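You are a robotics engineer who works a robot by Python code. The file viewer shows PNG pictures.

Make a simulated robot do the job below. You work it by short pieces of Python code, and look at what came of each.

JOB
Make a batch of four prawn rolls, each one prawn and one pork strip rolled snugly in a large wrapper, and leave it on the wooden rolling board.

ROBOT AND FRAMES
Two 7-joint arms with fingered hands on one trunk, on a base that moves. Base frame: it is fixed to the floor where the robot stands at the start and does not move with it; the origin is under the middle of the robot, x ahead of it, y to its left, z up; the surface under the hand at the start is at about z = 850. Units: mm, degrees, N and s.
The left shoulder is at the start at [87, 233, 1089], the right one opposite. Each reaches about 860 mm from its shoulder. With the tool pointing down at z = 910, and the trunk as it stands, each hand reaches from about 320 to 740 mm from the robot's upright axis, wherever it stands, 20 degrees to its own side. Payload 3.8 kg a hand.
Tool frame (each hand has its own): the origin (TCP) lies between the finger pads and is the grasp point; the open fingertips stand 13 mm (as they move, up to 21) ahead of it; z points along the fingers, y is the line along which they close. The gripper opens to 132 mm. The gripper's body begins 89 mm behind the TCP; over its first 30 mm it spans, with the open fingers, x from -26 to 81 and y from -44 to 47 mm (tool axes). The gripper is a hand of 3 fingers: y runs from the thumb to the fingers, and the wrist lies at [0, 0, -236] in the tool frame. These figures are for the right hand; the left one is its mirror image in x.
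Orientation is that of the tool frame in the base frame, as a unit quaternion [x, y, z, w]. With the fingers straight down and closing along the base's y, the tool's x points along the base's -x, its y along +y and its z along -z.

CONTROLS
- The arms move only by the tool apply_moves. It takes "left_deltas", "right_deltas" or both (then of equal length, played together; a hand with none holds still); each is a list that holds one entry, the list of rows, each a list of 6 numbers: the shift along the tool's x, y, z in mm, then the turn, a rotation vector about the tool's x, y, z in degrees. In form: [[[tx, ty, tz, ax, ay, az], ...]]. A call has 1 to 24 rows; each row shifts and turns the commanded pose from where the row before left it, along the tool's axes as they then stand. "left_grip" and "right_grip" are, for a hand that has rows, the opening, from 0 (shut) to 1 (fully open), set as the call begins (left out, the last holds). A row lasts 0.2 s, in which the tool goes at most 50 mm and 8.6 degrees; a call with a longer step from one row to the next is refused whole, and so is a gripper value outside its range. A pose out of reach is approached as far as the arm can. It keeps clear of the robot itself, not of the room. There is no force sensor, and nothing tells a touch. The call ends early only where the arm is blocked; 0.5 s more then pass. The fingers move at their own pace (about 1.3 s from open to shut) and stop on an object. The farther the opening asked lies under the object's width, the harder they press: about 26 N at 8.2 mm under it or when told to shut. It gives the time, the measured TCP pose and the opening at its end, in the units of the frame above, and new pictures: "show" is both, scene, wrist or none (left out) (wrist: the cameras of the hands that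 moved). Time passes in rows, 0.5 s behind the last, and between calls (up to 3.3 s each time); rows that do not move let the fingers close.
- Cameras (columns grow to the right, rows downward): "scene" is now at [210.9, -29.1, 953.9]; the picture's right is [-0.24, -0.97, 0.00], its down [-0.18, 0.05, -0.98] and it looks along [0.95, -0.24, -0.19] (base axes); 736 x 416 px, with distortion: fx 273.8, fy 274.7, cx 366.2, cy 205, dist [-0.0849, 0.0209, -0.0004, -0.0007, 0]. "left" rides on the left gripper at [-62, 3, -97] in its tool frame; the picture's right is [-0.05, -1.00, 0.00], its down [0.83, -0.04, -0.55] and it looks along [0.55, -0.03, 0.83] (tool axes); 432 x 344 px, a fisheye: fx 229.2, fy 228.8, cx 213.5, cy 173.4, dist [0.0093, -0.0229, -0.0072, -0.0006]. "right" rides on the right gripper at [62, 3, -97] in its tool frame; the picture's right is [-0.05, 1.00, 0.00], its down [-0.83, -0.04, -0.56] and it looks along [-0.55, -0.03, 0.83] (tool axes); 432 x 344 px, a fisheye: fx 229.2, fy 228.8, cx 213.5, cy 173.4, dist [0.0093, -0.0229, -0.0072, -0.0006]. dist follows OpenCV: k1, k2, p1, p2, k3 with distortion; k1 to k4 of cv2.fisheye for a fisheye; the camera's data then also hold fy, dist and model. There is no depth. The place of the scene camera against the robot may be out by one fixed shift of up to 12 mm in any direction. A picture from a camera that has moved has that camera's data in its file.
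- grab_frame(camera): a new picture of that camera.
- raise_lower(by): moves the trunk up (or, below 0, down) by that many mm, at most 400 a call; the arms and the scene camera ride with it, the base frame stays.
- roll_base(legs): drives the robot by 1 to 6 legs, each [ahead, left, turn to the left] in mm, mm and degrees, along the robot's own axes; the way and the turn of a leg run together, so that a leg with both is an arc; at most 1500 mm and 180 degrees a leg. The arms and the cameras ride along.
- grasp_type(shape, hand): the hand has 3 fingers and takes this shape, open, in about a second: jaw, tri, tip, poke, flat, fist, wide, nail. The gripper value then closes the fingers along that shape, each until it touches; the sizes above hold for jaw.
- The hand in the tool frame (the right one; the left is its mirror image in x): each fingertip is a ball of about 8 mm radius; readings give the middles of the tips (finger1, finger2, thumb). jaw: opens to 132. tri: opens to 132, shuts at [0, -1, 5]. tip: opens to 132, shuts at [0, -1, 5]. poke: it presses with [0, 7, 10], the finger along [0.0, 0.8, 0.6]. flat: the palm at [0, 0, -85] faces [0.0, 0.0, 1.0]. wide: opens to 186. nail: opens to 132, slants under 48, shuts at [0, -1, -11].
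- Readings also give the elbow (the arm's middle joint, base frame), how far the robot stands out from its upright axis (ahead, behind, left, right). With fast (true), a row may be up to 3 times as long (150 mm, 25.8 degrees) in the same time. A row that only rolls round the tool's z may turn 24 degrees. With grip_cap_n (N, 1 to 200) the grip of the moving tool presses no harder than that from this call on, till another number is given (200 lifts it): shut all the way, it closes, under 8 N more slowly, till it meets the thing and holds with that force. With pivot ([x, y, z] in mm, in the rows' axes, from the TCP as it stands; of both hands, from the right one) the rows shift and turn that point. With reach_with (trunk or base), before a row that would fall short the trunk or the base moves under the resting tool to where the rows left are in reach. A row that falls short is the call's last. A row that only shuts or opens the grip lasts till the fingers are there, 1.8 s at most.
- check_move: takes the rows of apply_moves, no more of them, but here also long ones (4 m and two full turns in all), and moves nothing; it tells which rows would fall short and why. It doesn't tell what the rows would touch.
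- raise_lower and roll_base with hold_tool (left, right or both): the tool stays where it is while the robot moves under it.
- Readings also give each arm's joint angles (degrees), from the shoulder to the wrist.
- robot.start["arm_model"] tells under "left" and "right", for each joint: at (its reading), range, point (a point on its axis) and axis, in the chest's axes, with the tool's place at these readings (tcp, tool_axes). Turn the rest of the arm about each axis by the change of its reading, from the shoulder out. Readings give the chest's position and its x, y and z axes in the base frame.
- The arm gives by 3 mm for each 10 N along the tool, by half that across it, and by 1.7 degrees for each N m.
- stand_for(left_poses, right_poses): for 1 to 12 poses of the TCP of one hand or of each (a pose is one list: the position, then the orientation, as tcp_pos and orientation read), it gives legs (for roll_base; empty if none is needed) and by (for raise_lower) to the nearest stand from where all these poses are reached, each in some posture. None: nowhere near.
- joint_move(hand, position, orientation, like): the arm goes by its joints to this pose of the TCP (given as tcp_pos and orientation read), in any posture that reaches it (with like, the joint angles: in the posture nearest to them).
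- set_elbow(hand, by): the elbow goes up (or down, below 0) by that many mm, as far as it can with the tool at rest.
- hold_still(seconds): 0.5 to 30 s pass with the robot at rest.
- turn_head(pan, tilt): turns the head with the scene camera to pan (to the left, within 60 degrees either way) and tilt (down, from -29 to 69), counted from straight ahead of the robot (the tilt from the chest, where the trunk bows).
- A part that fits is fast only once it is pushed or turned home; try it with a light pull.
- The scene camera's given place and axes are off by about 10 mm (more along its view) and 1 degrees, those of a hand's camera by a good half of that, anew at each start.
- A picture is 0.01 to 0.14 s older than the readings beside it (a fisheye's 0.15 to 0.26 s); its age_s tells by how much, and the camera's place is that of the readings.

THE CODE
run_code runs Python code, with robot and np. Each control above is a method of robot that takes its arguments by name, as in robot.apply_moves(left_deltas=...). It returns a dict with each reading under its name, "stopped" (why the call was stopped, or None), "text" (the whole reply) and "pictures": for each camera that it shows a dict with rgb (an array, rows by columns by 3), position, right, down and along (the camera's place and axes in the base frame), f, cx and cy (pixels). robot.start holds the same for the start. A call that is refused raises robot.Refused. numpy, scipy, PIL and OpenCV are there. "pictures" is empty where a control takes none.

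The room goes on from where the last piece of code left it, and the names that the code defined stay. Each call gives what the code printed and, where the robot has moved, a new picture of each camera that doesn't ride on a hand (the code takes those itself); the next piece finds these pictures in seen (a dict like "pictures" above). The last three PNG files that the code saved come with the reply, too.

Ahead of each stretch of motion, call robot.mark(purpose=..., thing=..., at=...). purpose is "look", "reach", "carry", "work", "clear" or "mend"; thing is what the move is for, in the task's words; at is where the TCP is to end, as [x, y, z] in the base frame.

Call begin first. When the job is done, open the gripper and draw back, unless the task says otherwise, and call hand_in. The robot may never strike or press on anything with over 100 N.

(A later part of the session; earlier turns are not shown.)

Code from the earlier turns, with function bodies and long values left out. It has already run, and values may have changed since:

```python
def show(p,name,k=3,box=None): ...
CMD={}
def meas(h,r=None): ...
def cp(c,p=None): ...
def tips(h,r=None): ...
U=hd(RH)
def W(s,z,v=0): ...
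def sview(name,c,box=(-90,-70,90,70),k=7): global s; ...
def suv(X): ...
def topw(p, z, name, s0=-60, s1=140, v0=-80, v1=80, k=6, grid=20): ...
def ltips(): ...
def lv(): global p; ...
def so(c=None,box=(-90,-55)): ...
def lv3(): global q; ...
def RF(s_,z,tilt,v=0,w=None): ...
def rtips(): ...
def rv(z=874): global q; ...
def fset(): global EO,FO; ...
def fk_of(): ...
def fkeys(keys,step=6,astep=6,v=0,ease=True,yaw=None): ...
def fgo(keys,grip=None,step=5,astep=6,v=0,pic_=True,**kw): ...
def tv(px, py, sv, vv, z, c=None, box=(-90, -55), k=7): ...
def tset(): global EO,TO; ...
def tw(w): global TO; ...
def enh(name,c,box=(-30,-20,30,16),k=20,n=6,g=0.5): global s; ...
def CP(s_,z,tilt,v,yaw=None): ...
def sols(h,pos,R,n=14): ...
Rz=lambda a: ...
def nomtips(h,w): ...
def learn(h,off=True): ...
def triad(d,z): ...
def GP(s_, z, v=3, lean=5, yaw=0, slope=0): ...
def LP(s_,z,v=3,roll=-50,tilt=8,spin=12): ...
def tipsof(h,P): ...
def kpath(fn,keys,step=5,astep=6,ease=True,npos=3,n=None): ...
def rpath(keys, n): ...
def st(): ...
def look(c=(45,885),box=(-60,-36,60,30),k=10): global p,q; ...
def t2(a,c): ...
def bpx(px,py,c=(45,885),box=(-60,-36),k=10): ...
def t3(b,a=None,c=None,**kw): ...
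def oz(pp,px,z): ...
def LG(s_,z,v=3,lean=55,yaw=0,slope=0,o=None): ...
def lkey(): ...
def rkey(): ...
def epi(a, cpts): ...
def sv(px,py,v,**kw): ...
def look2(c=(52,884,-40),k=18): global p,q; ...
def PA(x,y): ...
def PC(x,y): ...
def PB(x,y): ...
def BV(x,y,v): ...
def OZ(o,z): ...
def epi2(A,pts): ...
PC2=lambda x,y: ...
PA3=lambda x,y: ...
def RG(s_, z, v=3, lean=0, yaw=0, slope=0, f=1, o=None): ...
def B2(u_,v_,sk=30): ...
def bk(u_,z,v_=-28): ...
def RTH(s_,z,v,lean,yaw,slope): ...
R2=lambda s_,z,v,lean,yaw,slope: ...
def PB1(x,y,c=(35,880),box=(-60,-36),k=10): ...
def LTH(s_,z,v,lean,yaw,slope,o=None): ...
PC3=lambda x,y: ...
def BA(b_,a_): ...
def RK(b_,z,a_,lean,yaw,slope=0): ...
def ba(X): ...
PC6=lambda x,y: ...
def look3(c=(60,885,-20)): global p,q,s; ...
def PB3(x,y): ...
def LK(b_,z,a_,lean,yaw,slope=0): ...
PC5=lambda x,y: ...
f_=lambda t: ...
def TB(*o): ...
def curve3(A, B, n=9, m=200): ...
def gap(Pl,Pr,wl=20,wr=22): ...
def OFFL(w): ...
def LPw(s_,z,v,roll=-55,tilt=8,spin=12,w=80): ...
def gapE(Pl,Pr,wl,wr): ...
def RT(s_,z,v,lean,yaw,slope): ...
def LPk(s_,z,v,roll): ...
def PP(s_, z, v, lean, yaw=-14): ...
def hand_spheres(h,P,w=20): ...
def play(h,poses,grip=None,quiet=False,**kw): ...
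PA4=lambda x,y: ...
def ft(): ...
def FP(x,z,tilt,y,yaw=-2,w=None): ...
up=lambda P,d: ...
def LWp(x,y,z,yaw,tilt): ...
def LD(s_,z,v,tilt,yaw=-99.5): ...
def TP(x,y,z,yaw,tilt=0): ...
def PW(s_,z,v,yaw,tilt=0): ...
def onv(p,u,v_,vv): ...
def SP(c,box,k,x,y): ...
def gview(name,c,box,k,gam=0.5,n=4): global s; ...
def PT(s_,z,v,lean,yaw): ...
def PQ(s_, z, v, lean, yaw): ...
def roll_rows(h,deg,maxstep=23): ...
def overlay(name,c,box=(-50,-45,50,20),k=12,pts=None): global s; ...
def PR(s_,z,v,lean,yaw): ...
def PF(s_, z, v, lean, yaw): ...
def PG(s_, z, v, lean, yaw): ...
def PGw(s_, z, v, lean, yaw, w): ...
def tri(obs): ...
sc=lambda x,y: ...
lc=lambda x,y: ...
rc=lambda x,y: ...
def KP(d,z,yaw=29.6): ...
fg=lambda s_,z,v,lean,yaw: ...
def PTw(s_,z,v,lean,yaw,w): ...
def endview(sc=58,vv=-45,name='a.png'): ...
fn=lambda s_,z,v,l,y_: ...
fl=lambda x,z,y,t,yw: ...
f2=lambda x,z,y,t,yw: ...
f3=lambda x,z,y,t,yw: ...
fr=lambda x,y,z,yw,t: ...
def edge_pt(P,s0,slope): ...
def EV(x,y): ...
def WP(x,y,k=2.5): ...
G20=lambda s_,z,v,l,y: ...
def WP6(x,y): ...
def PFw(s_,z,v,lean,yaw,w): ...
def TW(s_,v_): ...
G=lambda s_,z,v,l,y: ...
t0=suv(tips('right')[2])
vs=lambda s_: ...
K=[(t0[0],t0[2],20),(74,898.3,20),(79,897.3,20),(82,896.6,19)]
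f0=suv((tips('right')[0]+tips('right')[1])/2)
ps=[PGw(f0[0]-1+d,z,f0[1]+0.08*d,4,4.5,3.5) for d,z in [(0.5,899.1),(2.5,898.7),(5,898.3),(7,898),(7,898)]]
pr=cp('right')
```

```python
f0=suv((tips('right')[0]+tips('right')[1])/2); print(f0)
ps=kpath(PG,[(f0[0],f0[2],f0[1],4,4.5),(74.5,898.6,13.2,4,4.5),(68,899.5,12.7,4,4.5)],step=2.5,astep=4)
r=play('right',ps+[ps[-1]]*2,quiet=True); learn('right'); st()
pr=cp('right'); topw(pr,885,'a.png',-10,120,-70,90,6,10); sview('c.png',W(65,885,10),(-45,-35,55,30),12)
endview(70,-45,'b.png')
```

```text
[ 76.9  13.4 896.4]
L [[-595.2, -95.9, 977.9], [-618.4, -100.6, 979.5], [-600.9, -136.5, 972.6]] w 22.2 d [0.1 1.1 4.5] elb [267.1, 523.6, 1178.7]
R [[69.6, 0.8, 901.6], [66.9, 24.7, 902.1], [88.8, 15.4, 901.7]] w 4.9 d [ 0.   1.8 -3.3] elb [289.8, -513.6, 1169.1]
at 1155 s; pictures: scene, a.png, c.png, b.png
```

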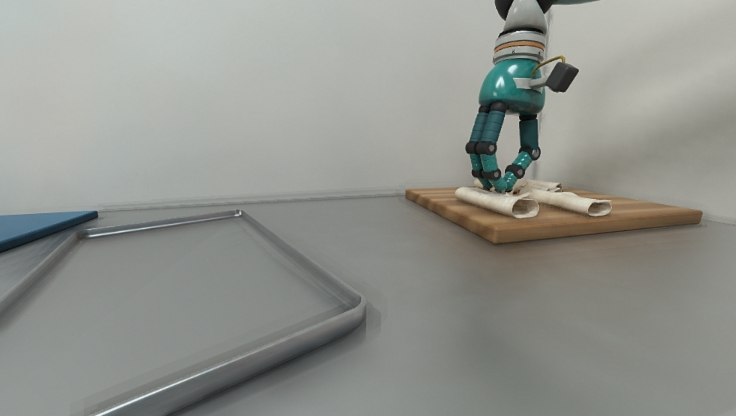

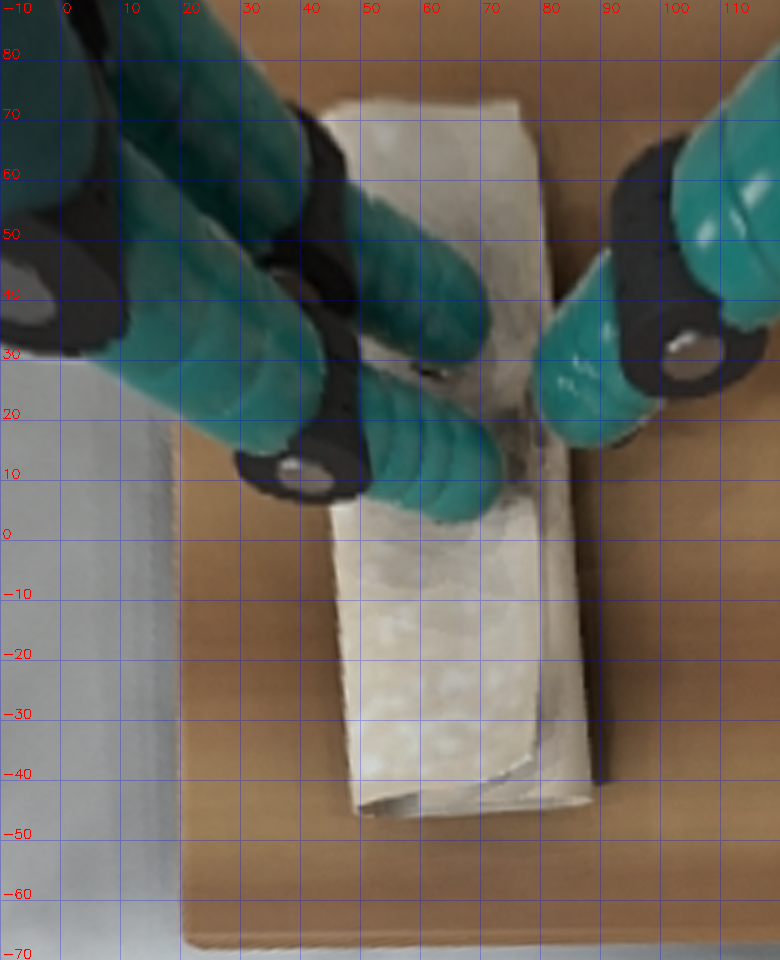

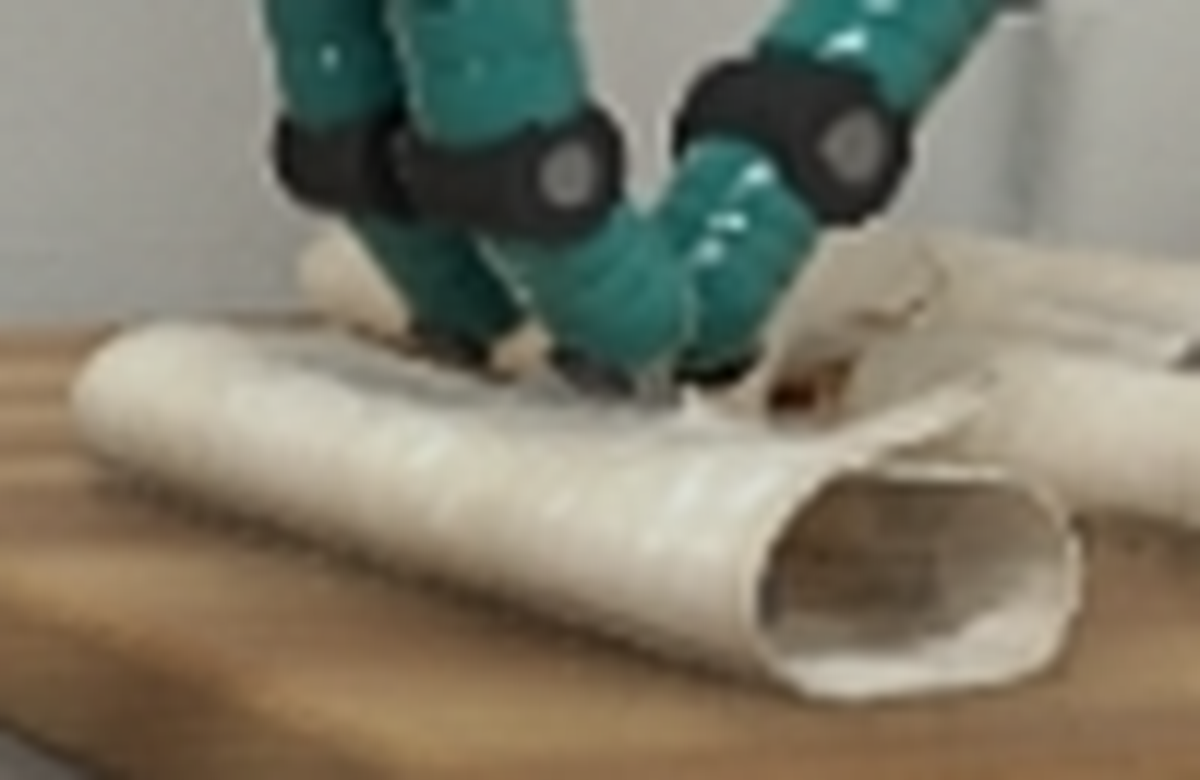

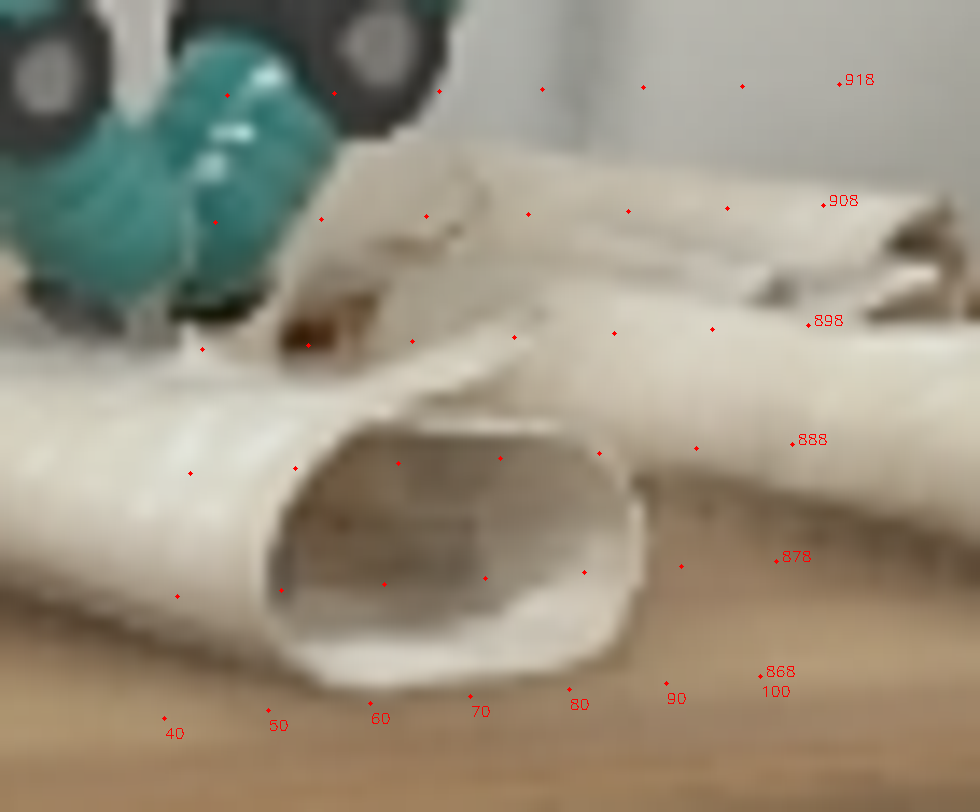

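```python
robot.mark(purpose='work',thing='roll 4: stroke the wrapper snug',at=[float(x) for x in W(80,890,13)])
def FT(sf,zf,st_,zt,vf=12.0,yaw=4.5):
    # pose and opening for fingertips at (sf,zf) and the thumb at (st_,zt)
    ds,dz=st_-sf,zf-zt; d=np.hypot(ds,dz); l=np.degrees(np.arctan2(dz,ds)+np.arcsin(1.5/d)); w=d-16.8
    return PGw(sf,zf,vf+(sf-55)*0.08,l,yaw,w),w,l
ps=[FT(51,902.5,104.5,900)[0],FT(48.5,901,101.5,895.5)[0],FT(46,898,98.5,889.5)[0],FT(44,894.5,96.3,884)[0],FT(43,892.3,95.3,880.8)[0]]
w=FT(43,892.3,95.3,880.8)[1]; print(FT(43,892.3,95.3,880.8)[1:])
r=play('right',ps+[ps[-1]]*2,grip=w/132,quiet=True,grip_cap_n=200); learn('right'); st()
pr=cp('right'); topw(pr,882,'a.png',-10,120,-70,90,6,10); sview('c.png',W(65,885,10),(-45,-35,55,30),12)
endview(70,-45,'b.png')
```

```text
(np.float64(36.74941643006018), np.float64(14.006299944195288))
L [[-595.2, -96.2, 978.0], [-618.5, -100.9, 979.6], [-600.9, -136.9, 972.7]] w 22.2 d [0.4 1.  4.4] elb [267.1, 523.6, 1178.7]
R [[44.2, -0.9, 893.2], [41.7, 22.9, 892.7], [94.0, 14.7, 881.3]] w 37.1 d [-0.1  1.1 -3.8] elb [282.6, -521.1, 1158.0]
at 1157 s; pictures: scene, a.png, c.png, b.png
```

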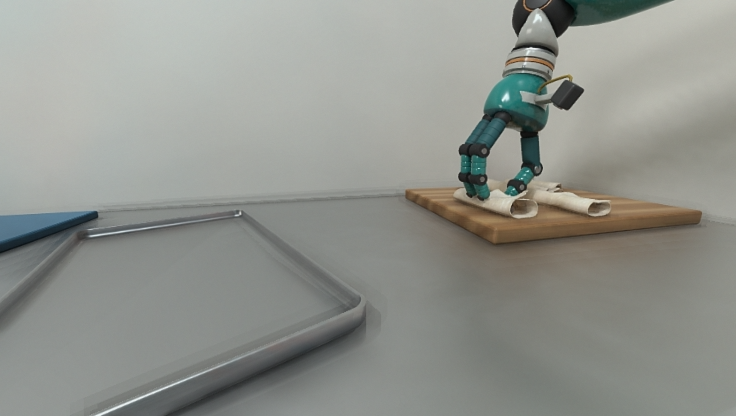

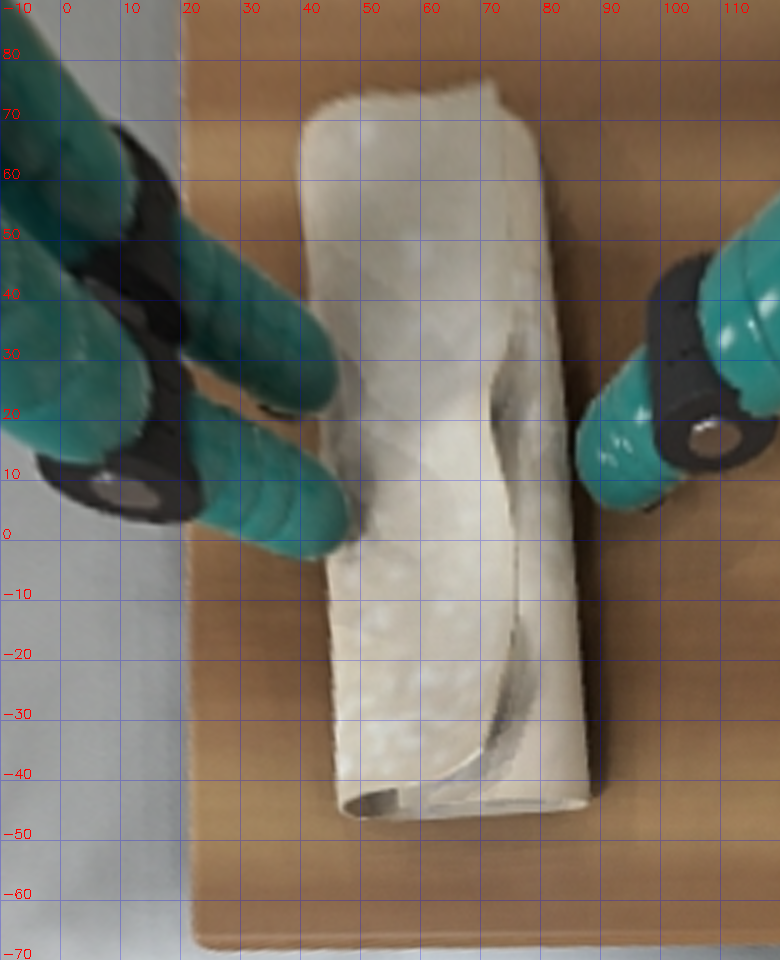

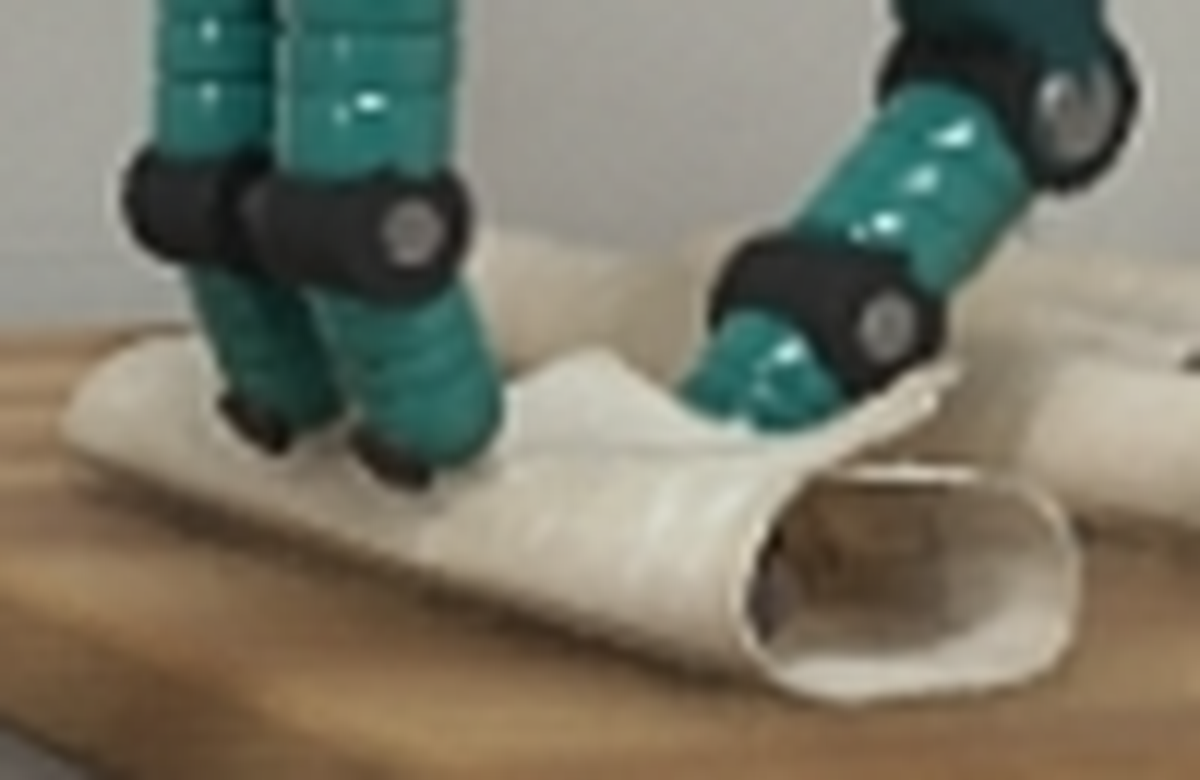

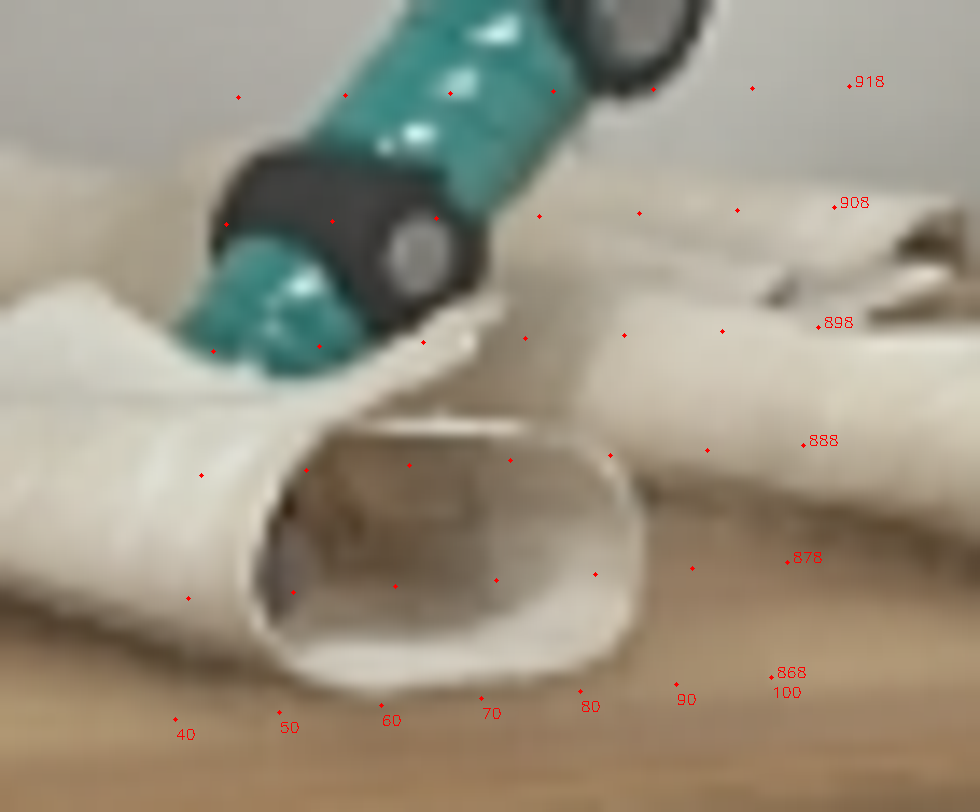

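```python
seq=[FT(46,891.8,94,881),FT(50,891.2,94,881),FT(54,891.2,94,881)]
print([(round(a[1],1),round(a[2],1)) for a in seq])
r=play('right',[a[0] for a in seq]+[seq[-1][0]]*2,grip=seq[-1][1]/132,quiet=True,grip_cap_n=4); learn('right'); st()
pr=cp('right'); topw(pr,882,'a.png',-10,120,-70,90,6,10); sview('c.png',W(65,885,10),(-45,-35,55,30),12)
endview(70,-45,'b.png')
```

```text
[(np.float64(32.4), np.float64(14.4)), (np.float64(28.4), np.float64(15.0)), (np.float64(24.5), np.float64(16.4))]
L [[-595.3, -96.1, 978.0], [-618.6, -100.8, 979.6], [-601.1, -136.8, 972.7]] w 22.2 d [0.3 0.9 4.4] elb [267.1, 523.6, 1178.7]
R [[54.2, 1.0, 890.8], [54.8, 24.9, 891.1], [90.3, 15.9, 881.0]] w 25.8 d [-1.  -1.3 -3.3] elb [273.7, -524.2, 1156.9]
at 1158 s; pictures: scene, a.png, c.png, b.png
```

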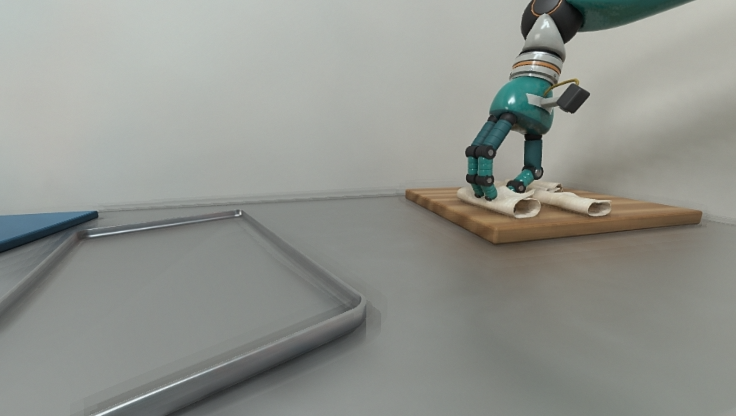

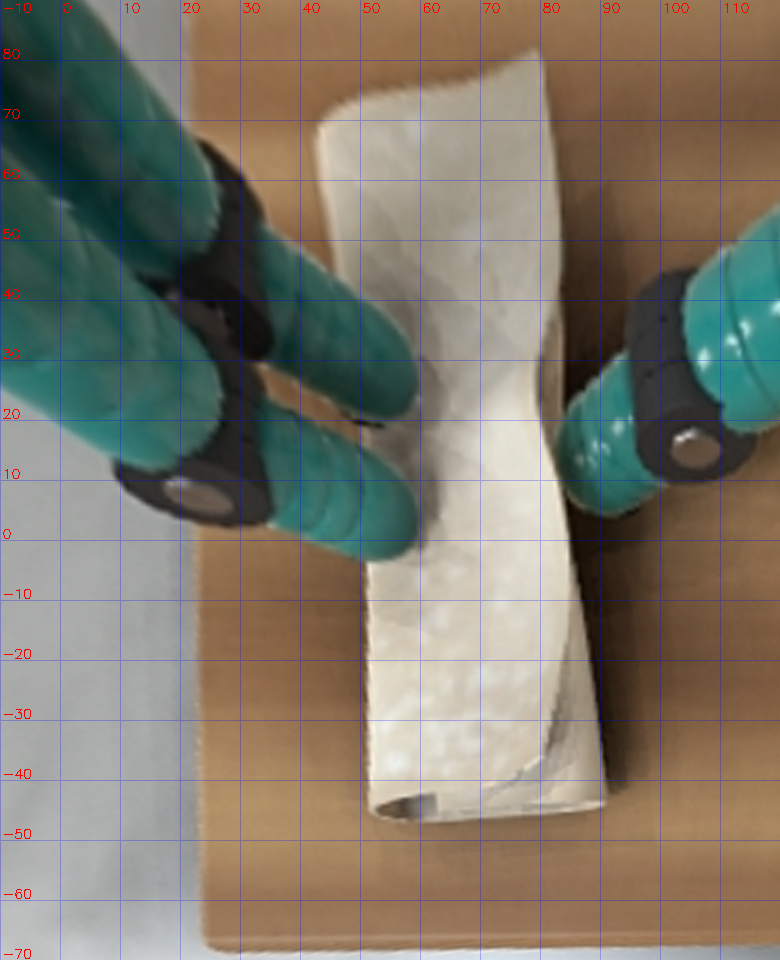

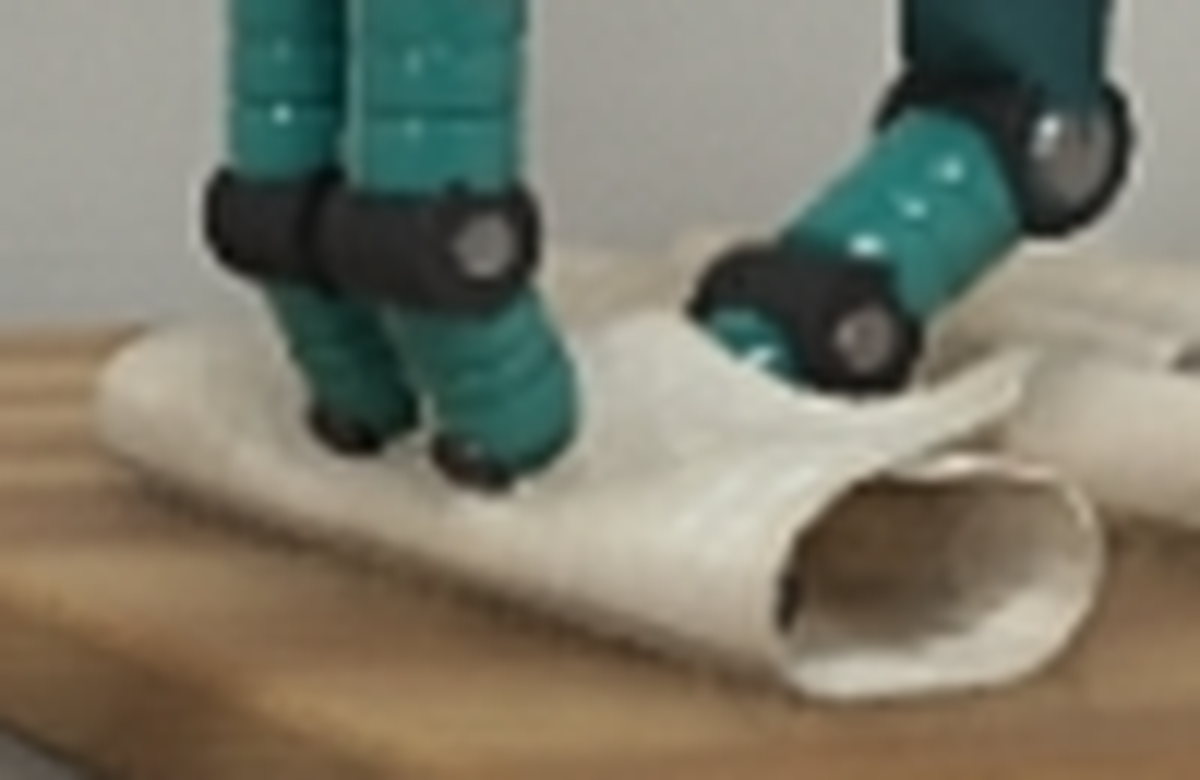

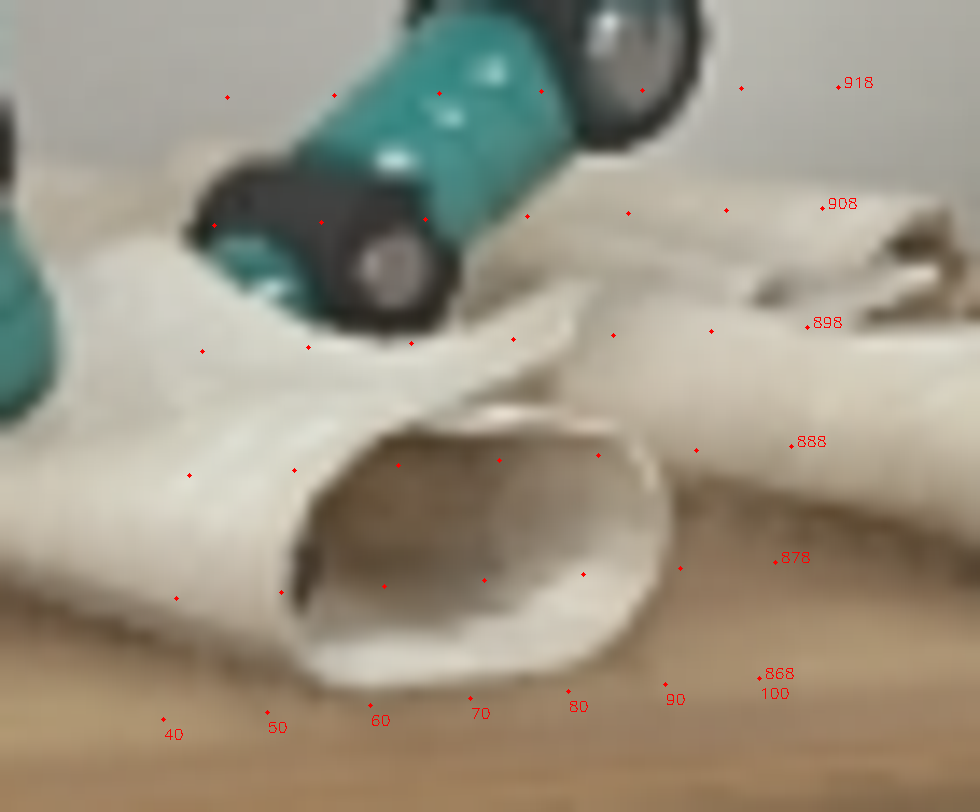

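```python
seq=[FT(55.5,893,90.5,881.5),FT(57.5,894.6,90,882),FT(60,895,89.5,883)]
print([(round(a[1],1),round(a[2],1)) for a in seq])
r=play('right',[seq[0][0]],quiet=True)
r=play('right',[a[0] for a in seq[1:]]+[seq[-1][0]]*3,grip=(seq[-1][1]+3)/132,quiet=True,grip_cap_n=4); learn('right'); st()
pr=cp('right'); topw(pr,882,'a.png',-10,120,-70,90,6,10); sview('c.png',W(65,885,10),(-45,-35,55,30),12)
endview(70,-45,'b.png')
```

```text
[(np.float64(20.0), np.float64(20.5)), (np.float64(18.1), np.float64(23.7)), (np.float64(15.0), np.float64(24.8))]
L [[-595.3, -95.9, 978.0], [-618.5, -100.6, 979.6], [-601.0, -136.6, 972.7]] w 22.2 d [0.1 1.  4.4] elb [267.1, 523.6, 1178.7]
R [[64.6, -0.2, 892.3], [63.7, 23.4, 892.5], [90.9, 14.0, 880.6]] w 17.4 d [ 0.1 -0.  -1.1] elb [261.6, -530.0, 1151.2]
at 1160 s; pictures: scene, a.png, c.png, b.png
```

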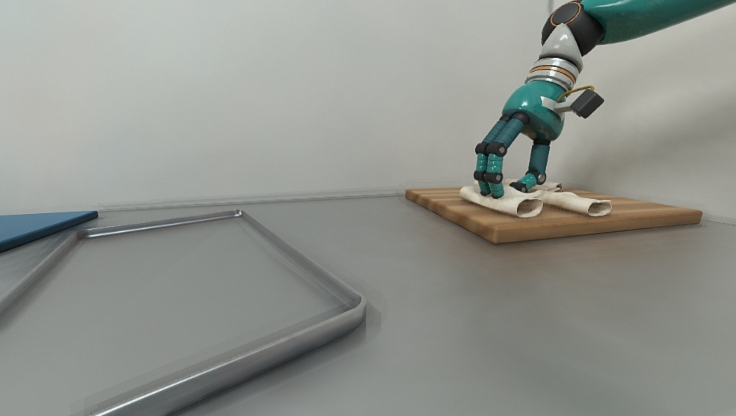

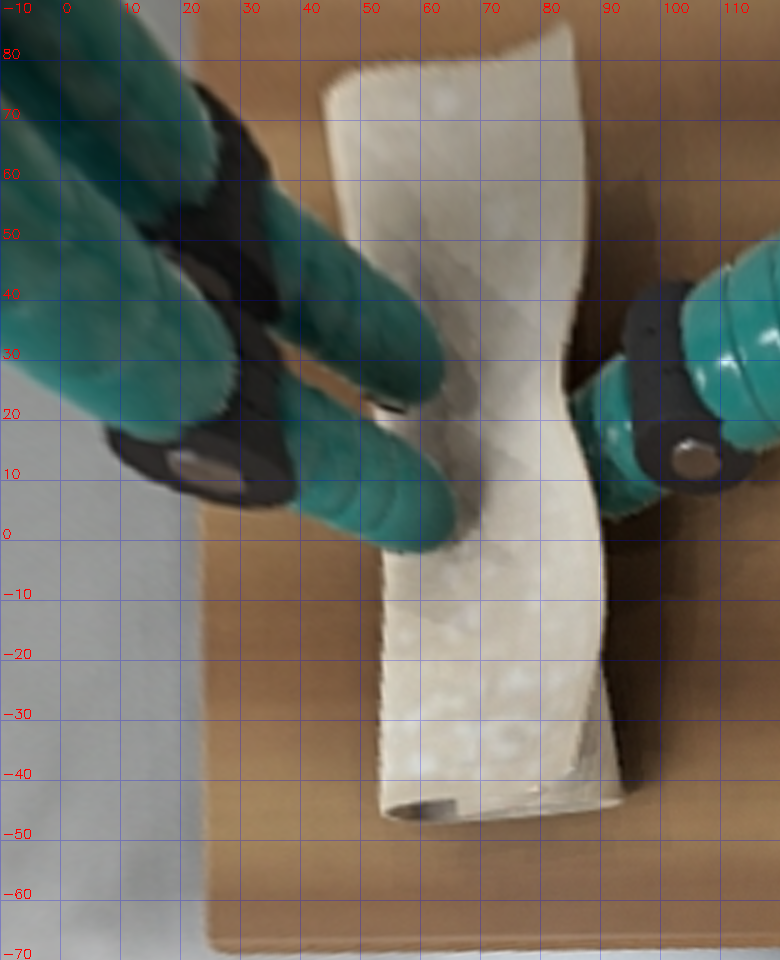

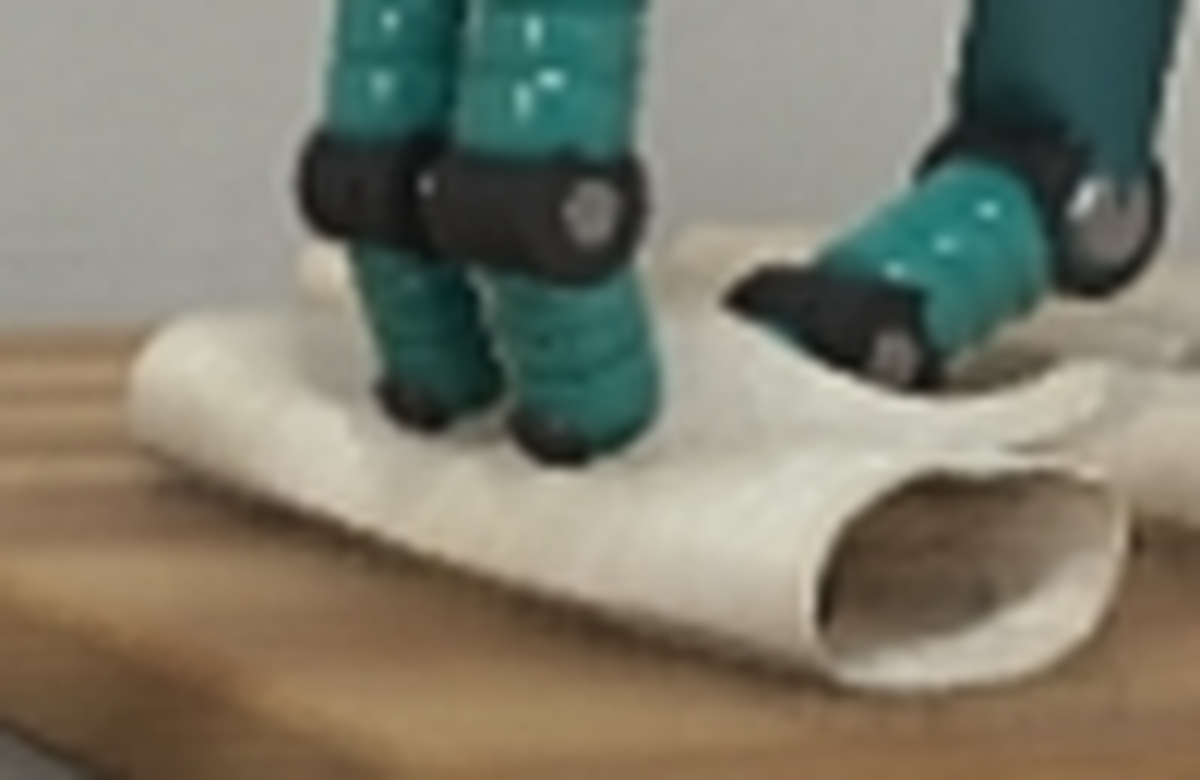

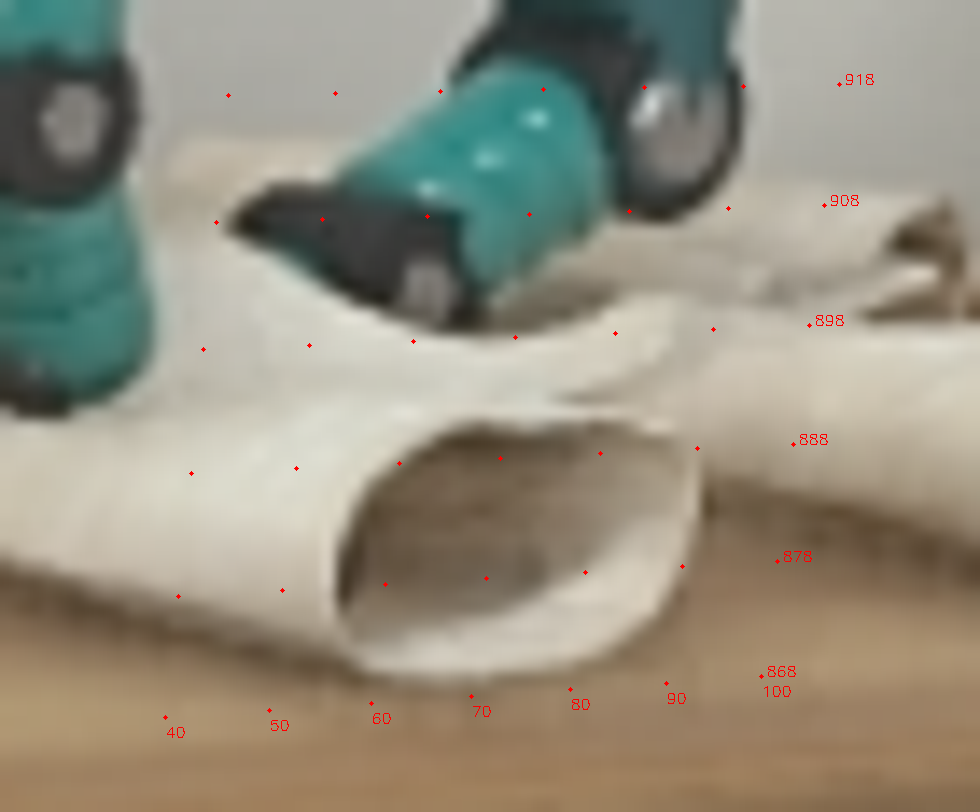

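```python
T_,R_=CMD['right']
ps=[(T_+np.array([0,0,d]),R_) for d in (1.2,2.6,3.8,3.8,3.8,3.8)]
r=play('right',ps,quiet=True); learn('right'); st()
pr=cp('right'); topw(pr,882,'a.png',-10,120,-70,90,6,10); sview('c.png',W(65,885,10),(-45,-35,55,30),12)
endview(70,-45,'b.png')
```

```text
L [[-595.2, -95.9, 978.0], [-618.4, -100.6, 979.6], [-600.9, -136.5, 972.7]] w 22.2 d [0.1 1.1 4.4] elb [267.1, 523.6, 1178.7]
R [[61.4, -0.9, 899.6], [60.7, 23.0, 899.3], [93.6, 14.0, 886.1]] w 18.2 d [ 0.2  0.7 -3.5] elb [261.3, -532.7, 1152.2]
at 1161 s; pictures: scene, a.png, c.png, b.png
```

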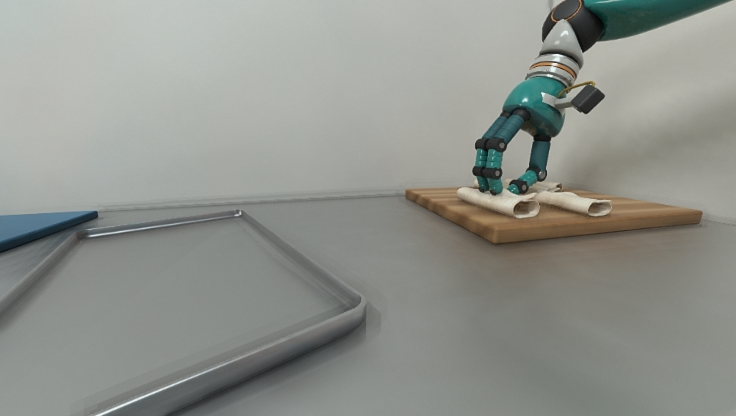

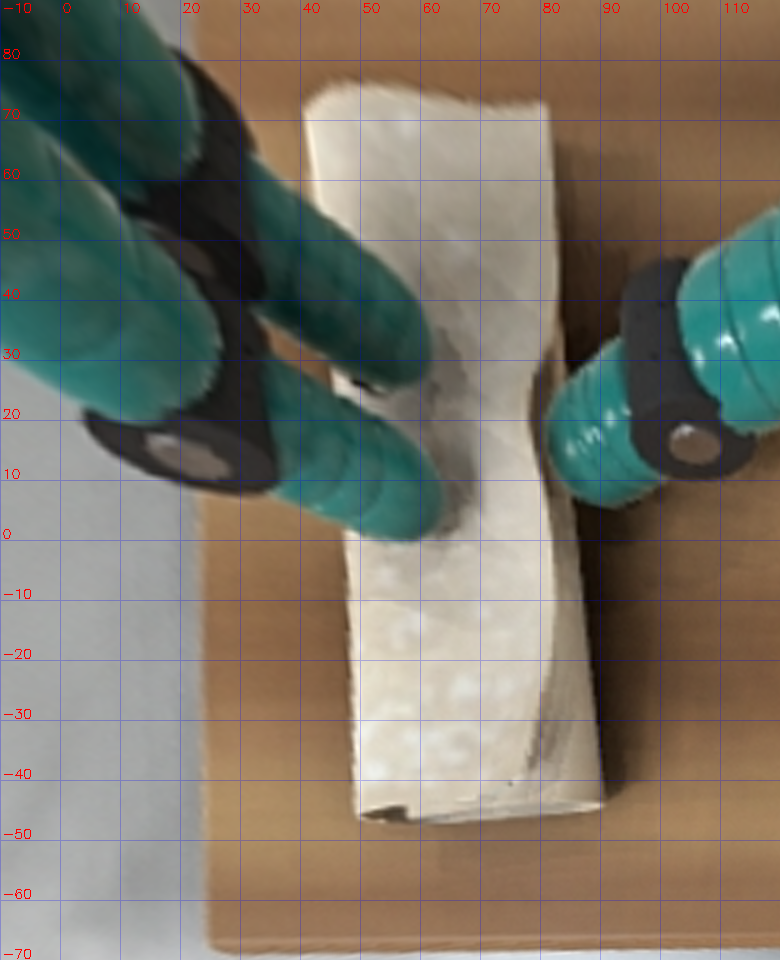

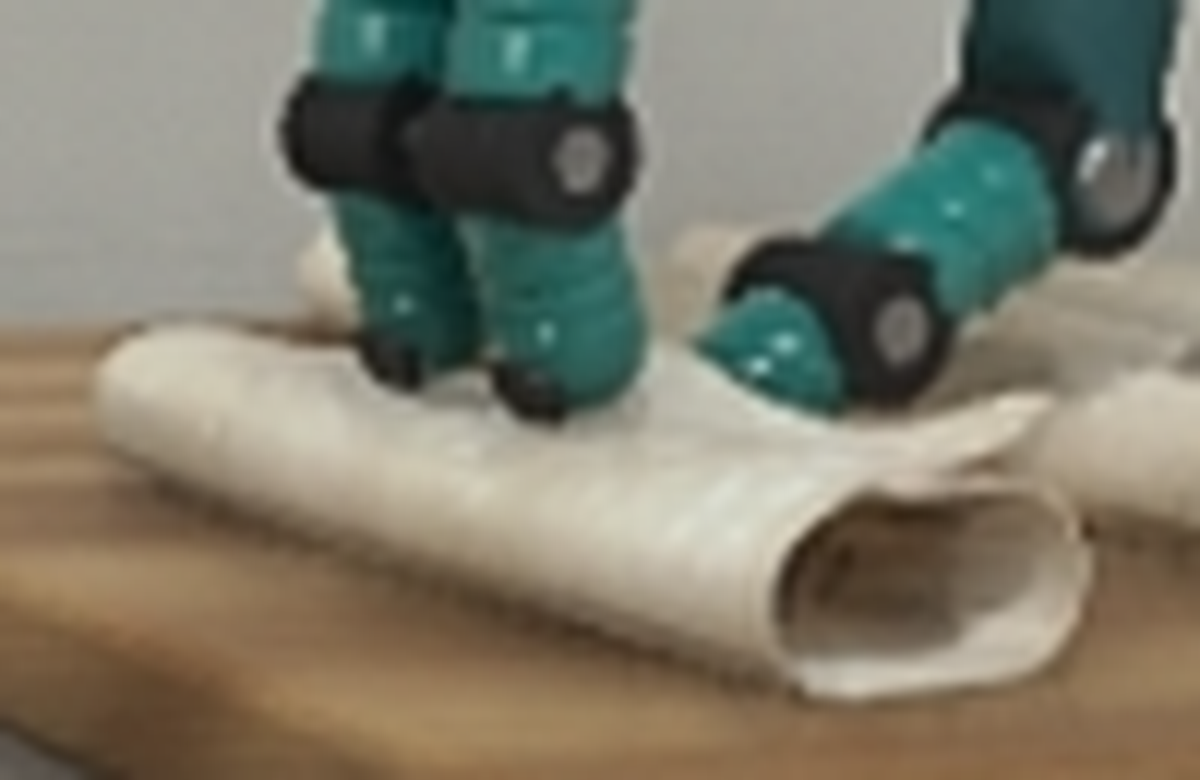

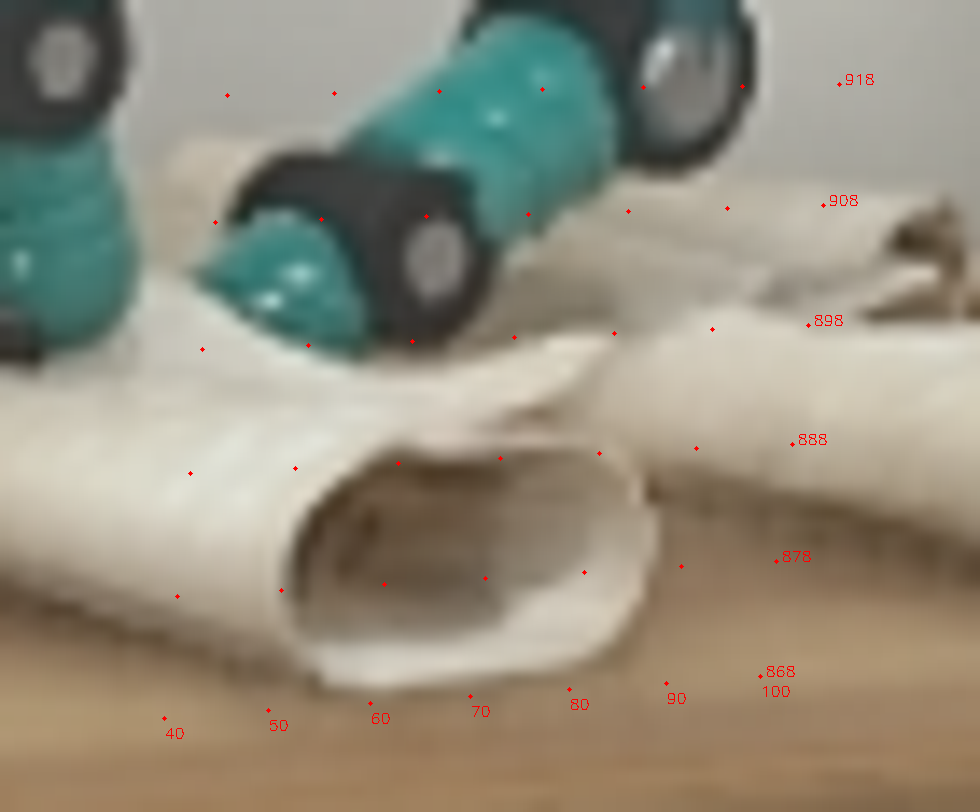

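```python
robot.mark(purpose='clear',thing='roll 4',at=[float(x) for x in W(82,905,13)])
T_,R_=CMD['right']
ps=[(T_+np.array([0,0,d])+U*e,R_) for d,e in ((1,1.2),(3.5,3),(6.5,4),(8.5,4.2),(8.5,4.2),(8.5,4.2),(8.5,4.2),(8.5,4.2))]
r=play('right',ps,quiet=True); learn('right'); st()
pr=cp('right'); topw(pr,882,'a.png',-10,120,-70,90,6,10); sview('c.png',W(65,885,10),(-45,-35,55,30),12)
endview(70,-45,'b.png')
```

```text
L [[-595.2, -95.9, 978.0], [-618.4, -100.6, 979.6], [-600.9, -136.5, 972.7]] w 22.2 d [0.1 1.1 4.4] elb [267.1, 523.6, 1178.7]
R [[65.7, -0.9, 905.8], [64.9, 23.0, 905.5], [97.9, 14.0, 892.3]] w 18.5 d [ 0.2  0.7 -1.2] elb [260.7, -530.9, 1152.7]
at 1163 s; pictures: scene, a.png, c.png, b.png
```

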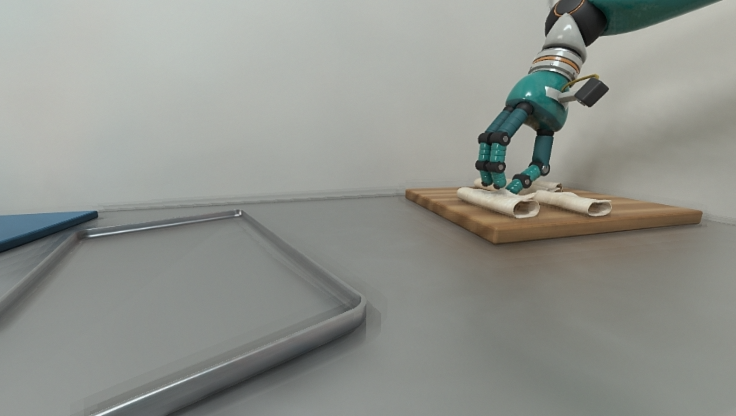

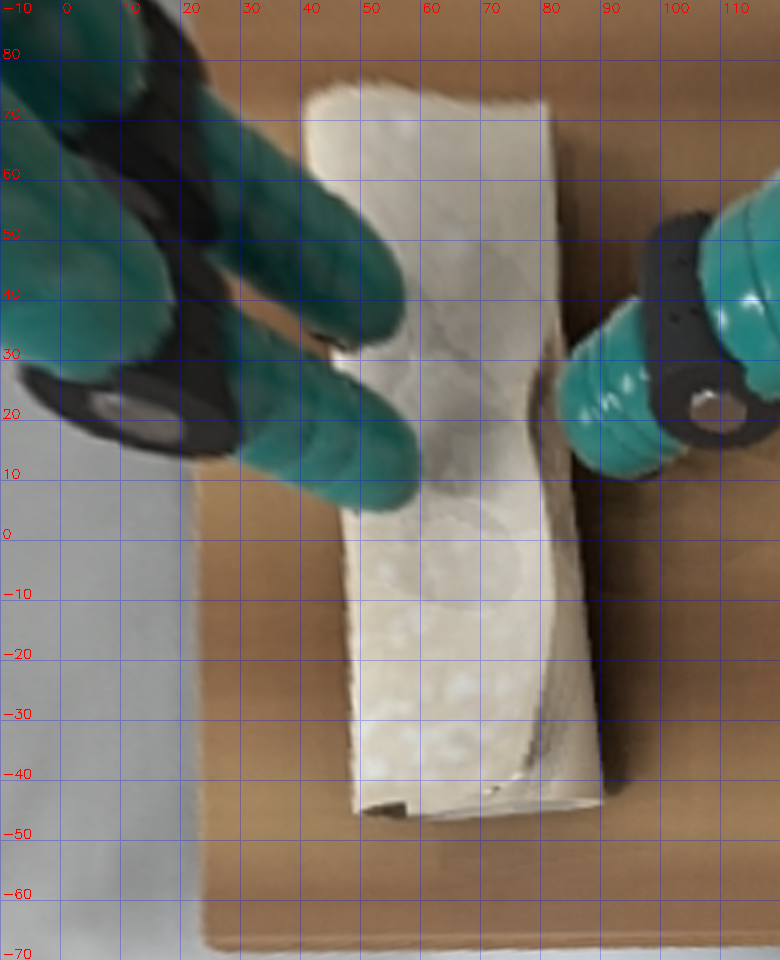

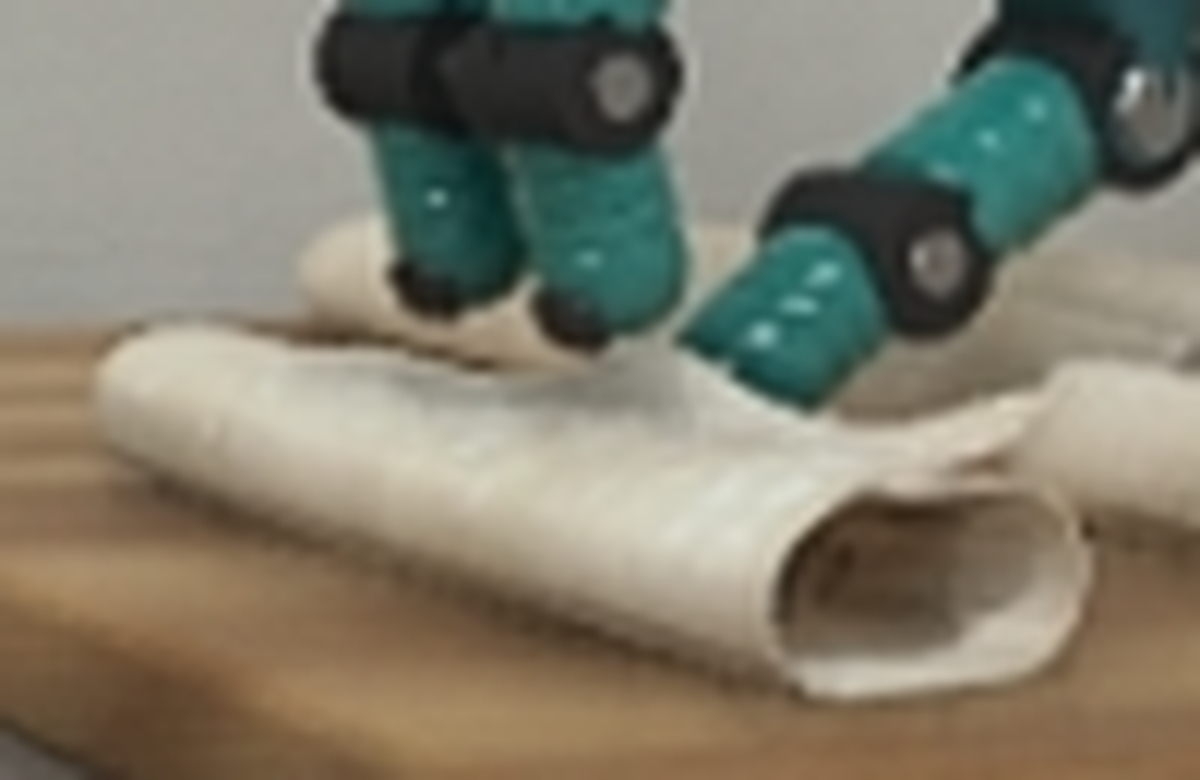

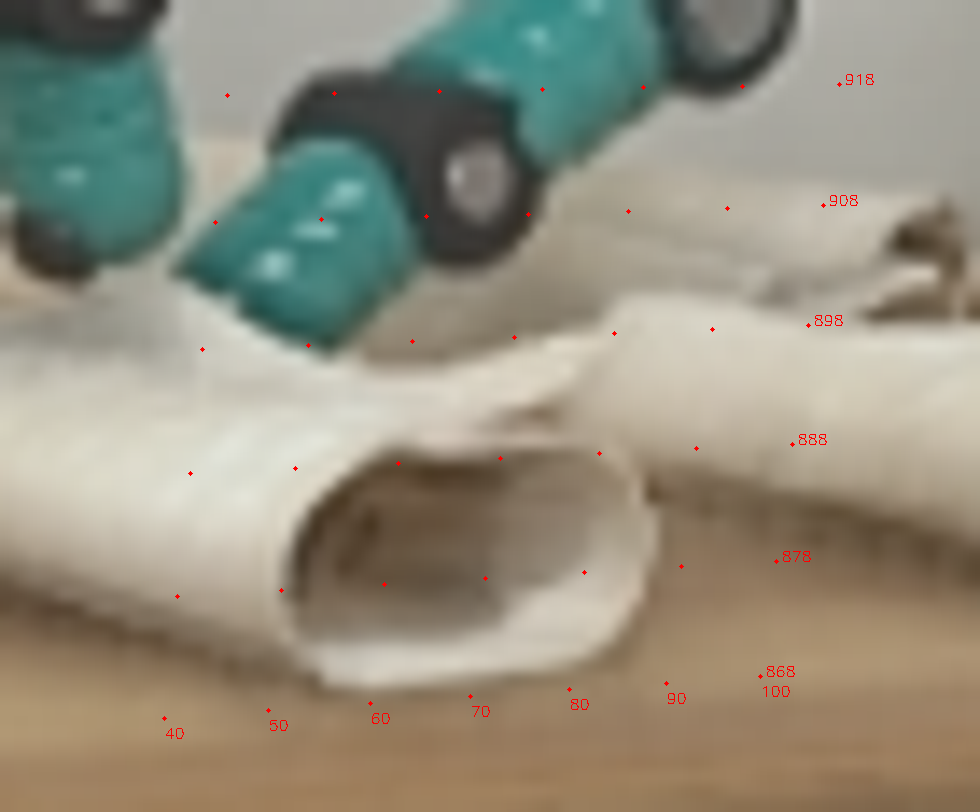

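```python
robot.mark(purpose='clear',thing='the four rolls',at=[float(x) for x in W(85,1000,-10)])
T_,R_=meas('right'); p0=suv(T_+R_.apply([0,-0.5,4.5])); print(p0)
ps=kpath(PP,[(p0[0],p0[2],p0[1],24.8,4.5),(p0[0]+2,912,p0[1],21,4),(p0[0]+3,930,10,14,3)],step=12,astep=5,ease=False)
r=play('right',ps,quiet=True)
ps=kpath(PP,[(p0[0]+3,930,10,14,3),(86,965,3,4,1),(86,995,-8,-4,0)],step=16,astep=5)
r=play('right',ps+[ps[-1]]*2,grip=0.6,grip_cap_n=200); learn('right'); st()
pr=cp('right'); show(pr,'a.png',2.5); topw(pr,882,'b.png',0,300,-90,230,3.5,20)
s=cp('scene'); show(s,'c.png',6,(395,150,715,260))
```

```text
[ 81.4  12.7 898.8]
t=1165.8 stopped=None
 right: [ 537.9 -357.9 1001.5] cmd-meas [-3.   0.2 -3.2] dR 0.3 w=78.9 J=[130.0, 88.2, -86.3, 102.3, 107.7, -98.7, -42.0] elb=[291.5, -503.8, 1198.7]
L [[-595.2, -95.9, 977.9], [-618.4, -100.6, 979.5], [-600.9, -136.5, 972.6]] w 22.2 d [0.1 1.1 4.5] elb [266.3, 528.3, 1179.7]
R [[37.7, -16.7, 993.4], [37.4, 6.7, 993.1], [133.4, -5.4, 1000.7]] w 78.9 d [-3.   0.2 -3.2] elb [291.5, -503.8, 1198.7]
at 1166 s; pictures: scene, a.png, b.png, c.png
```

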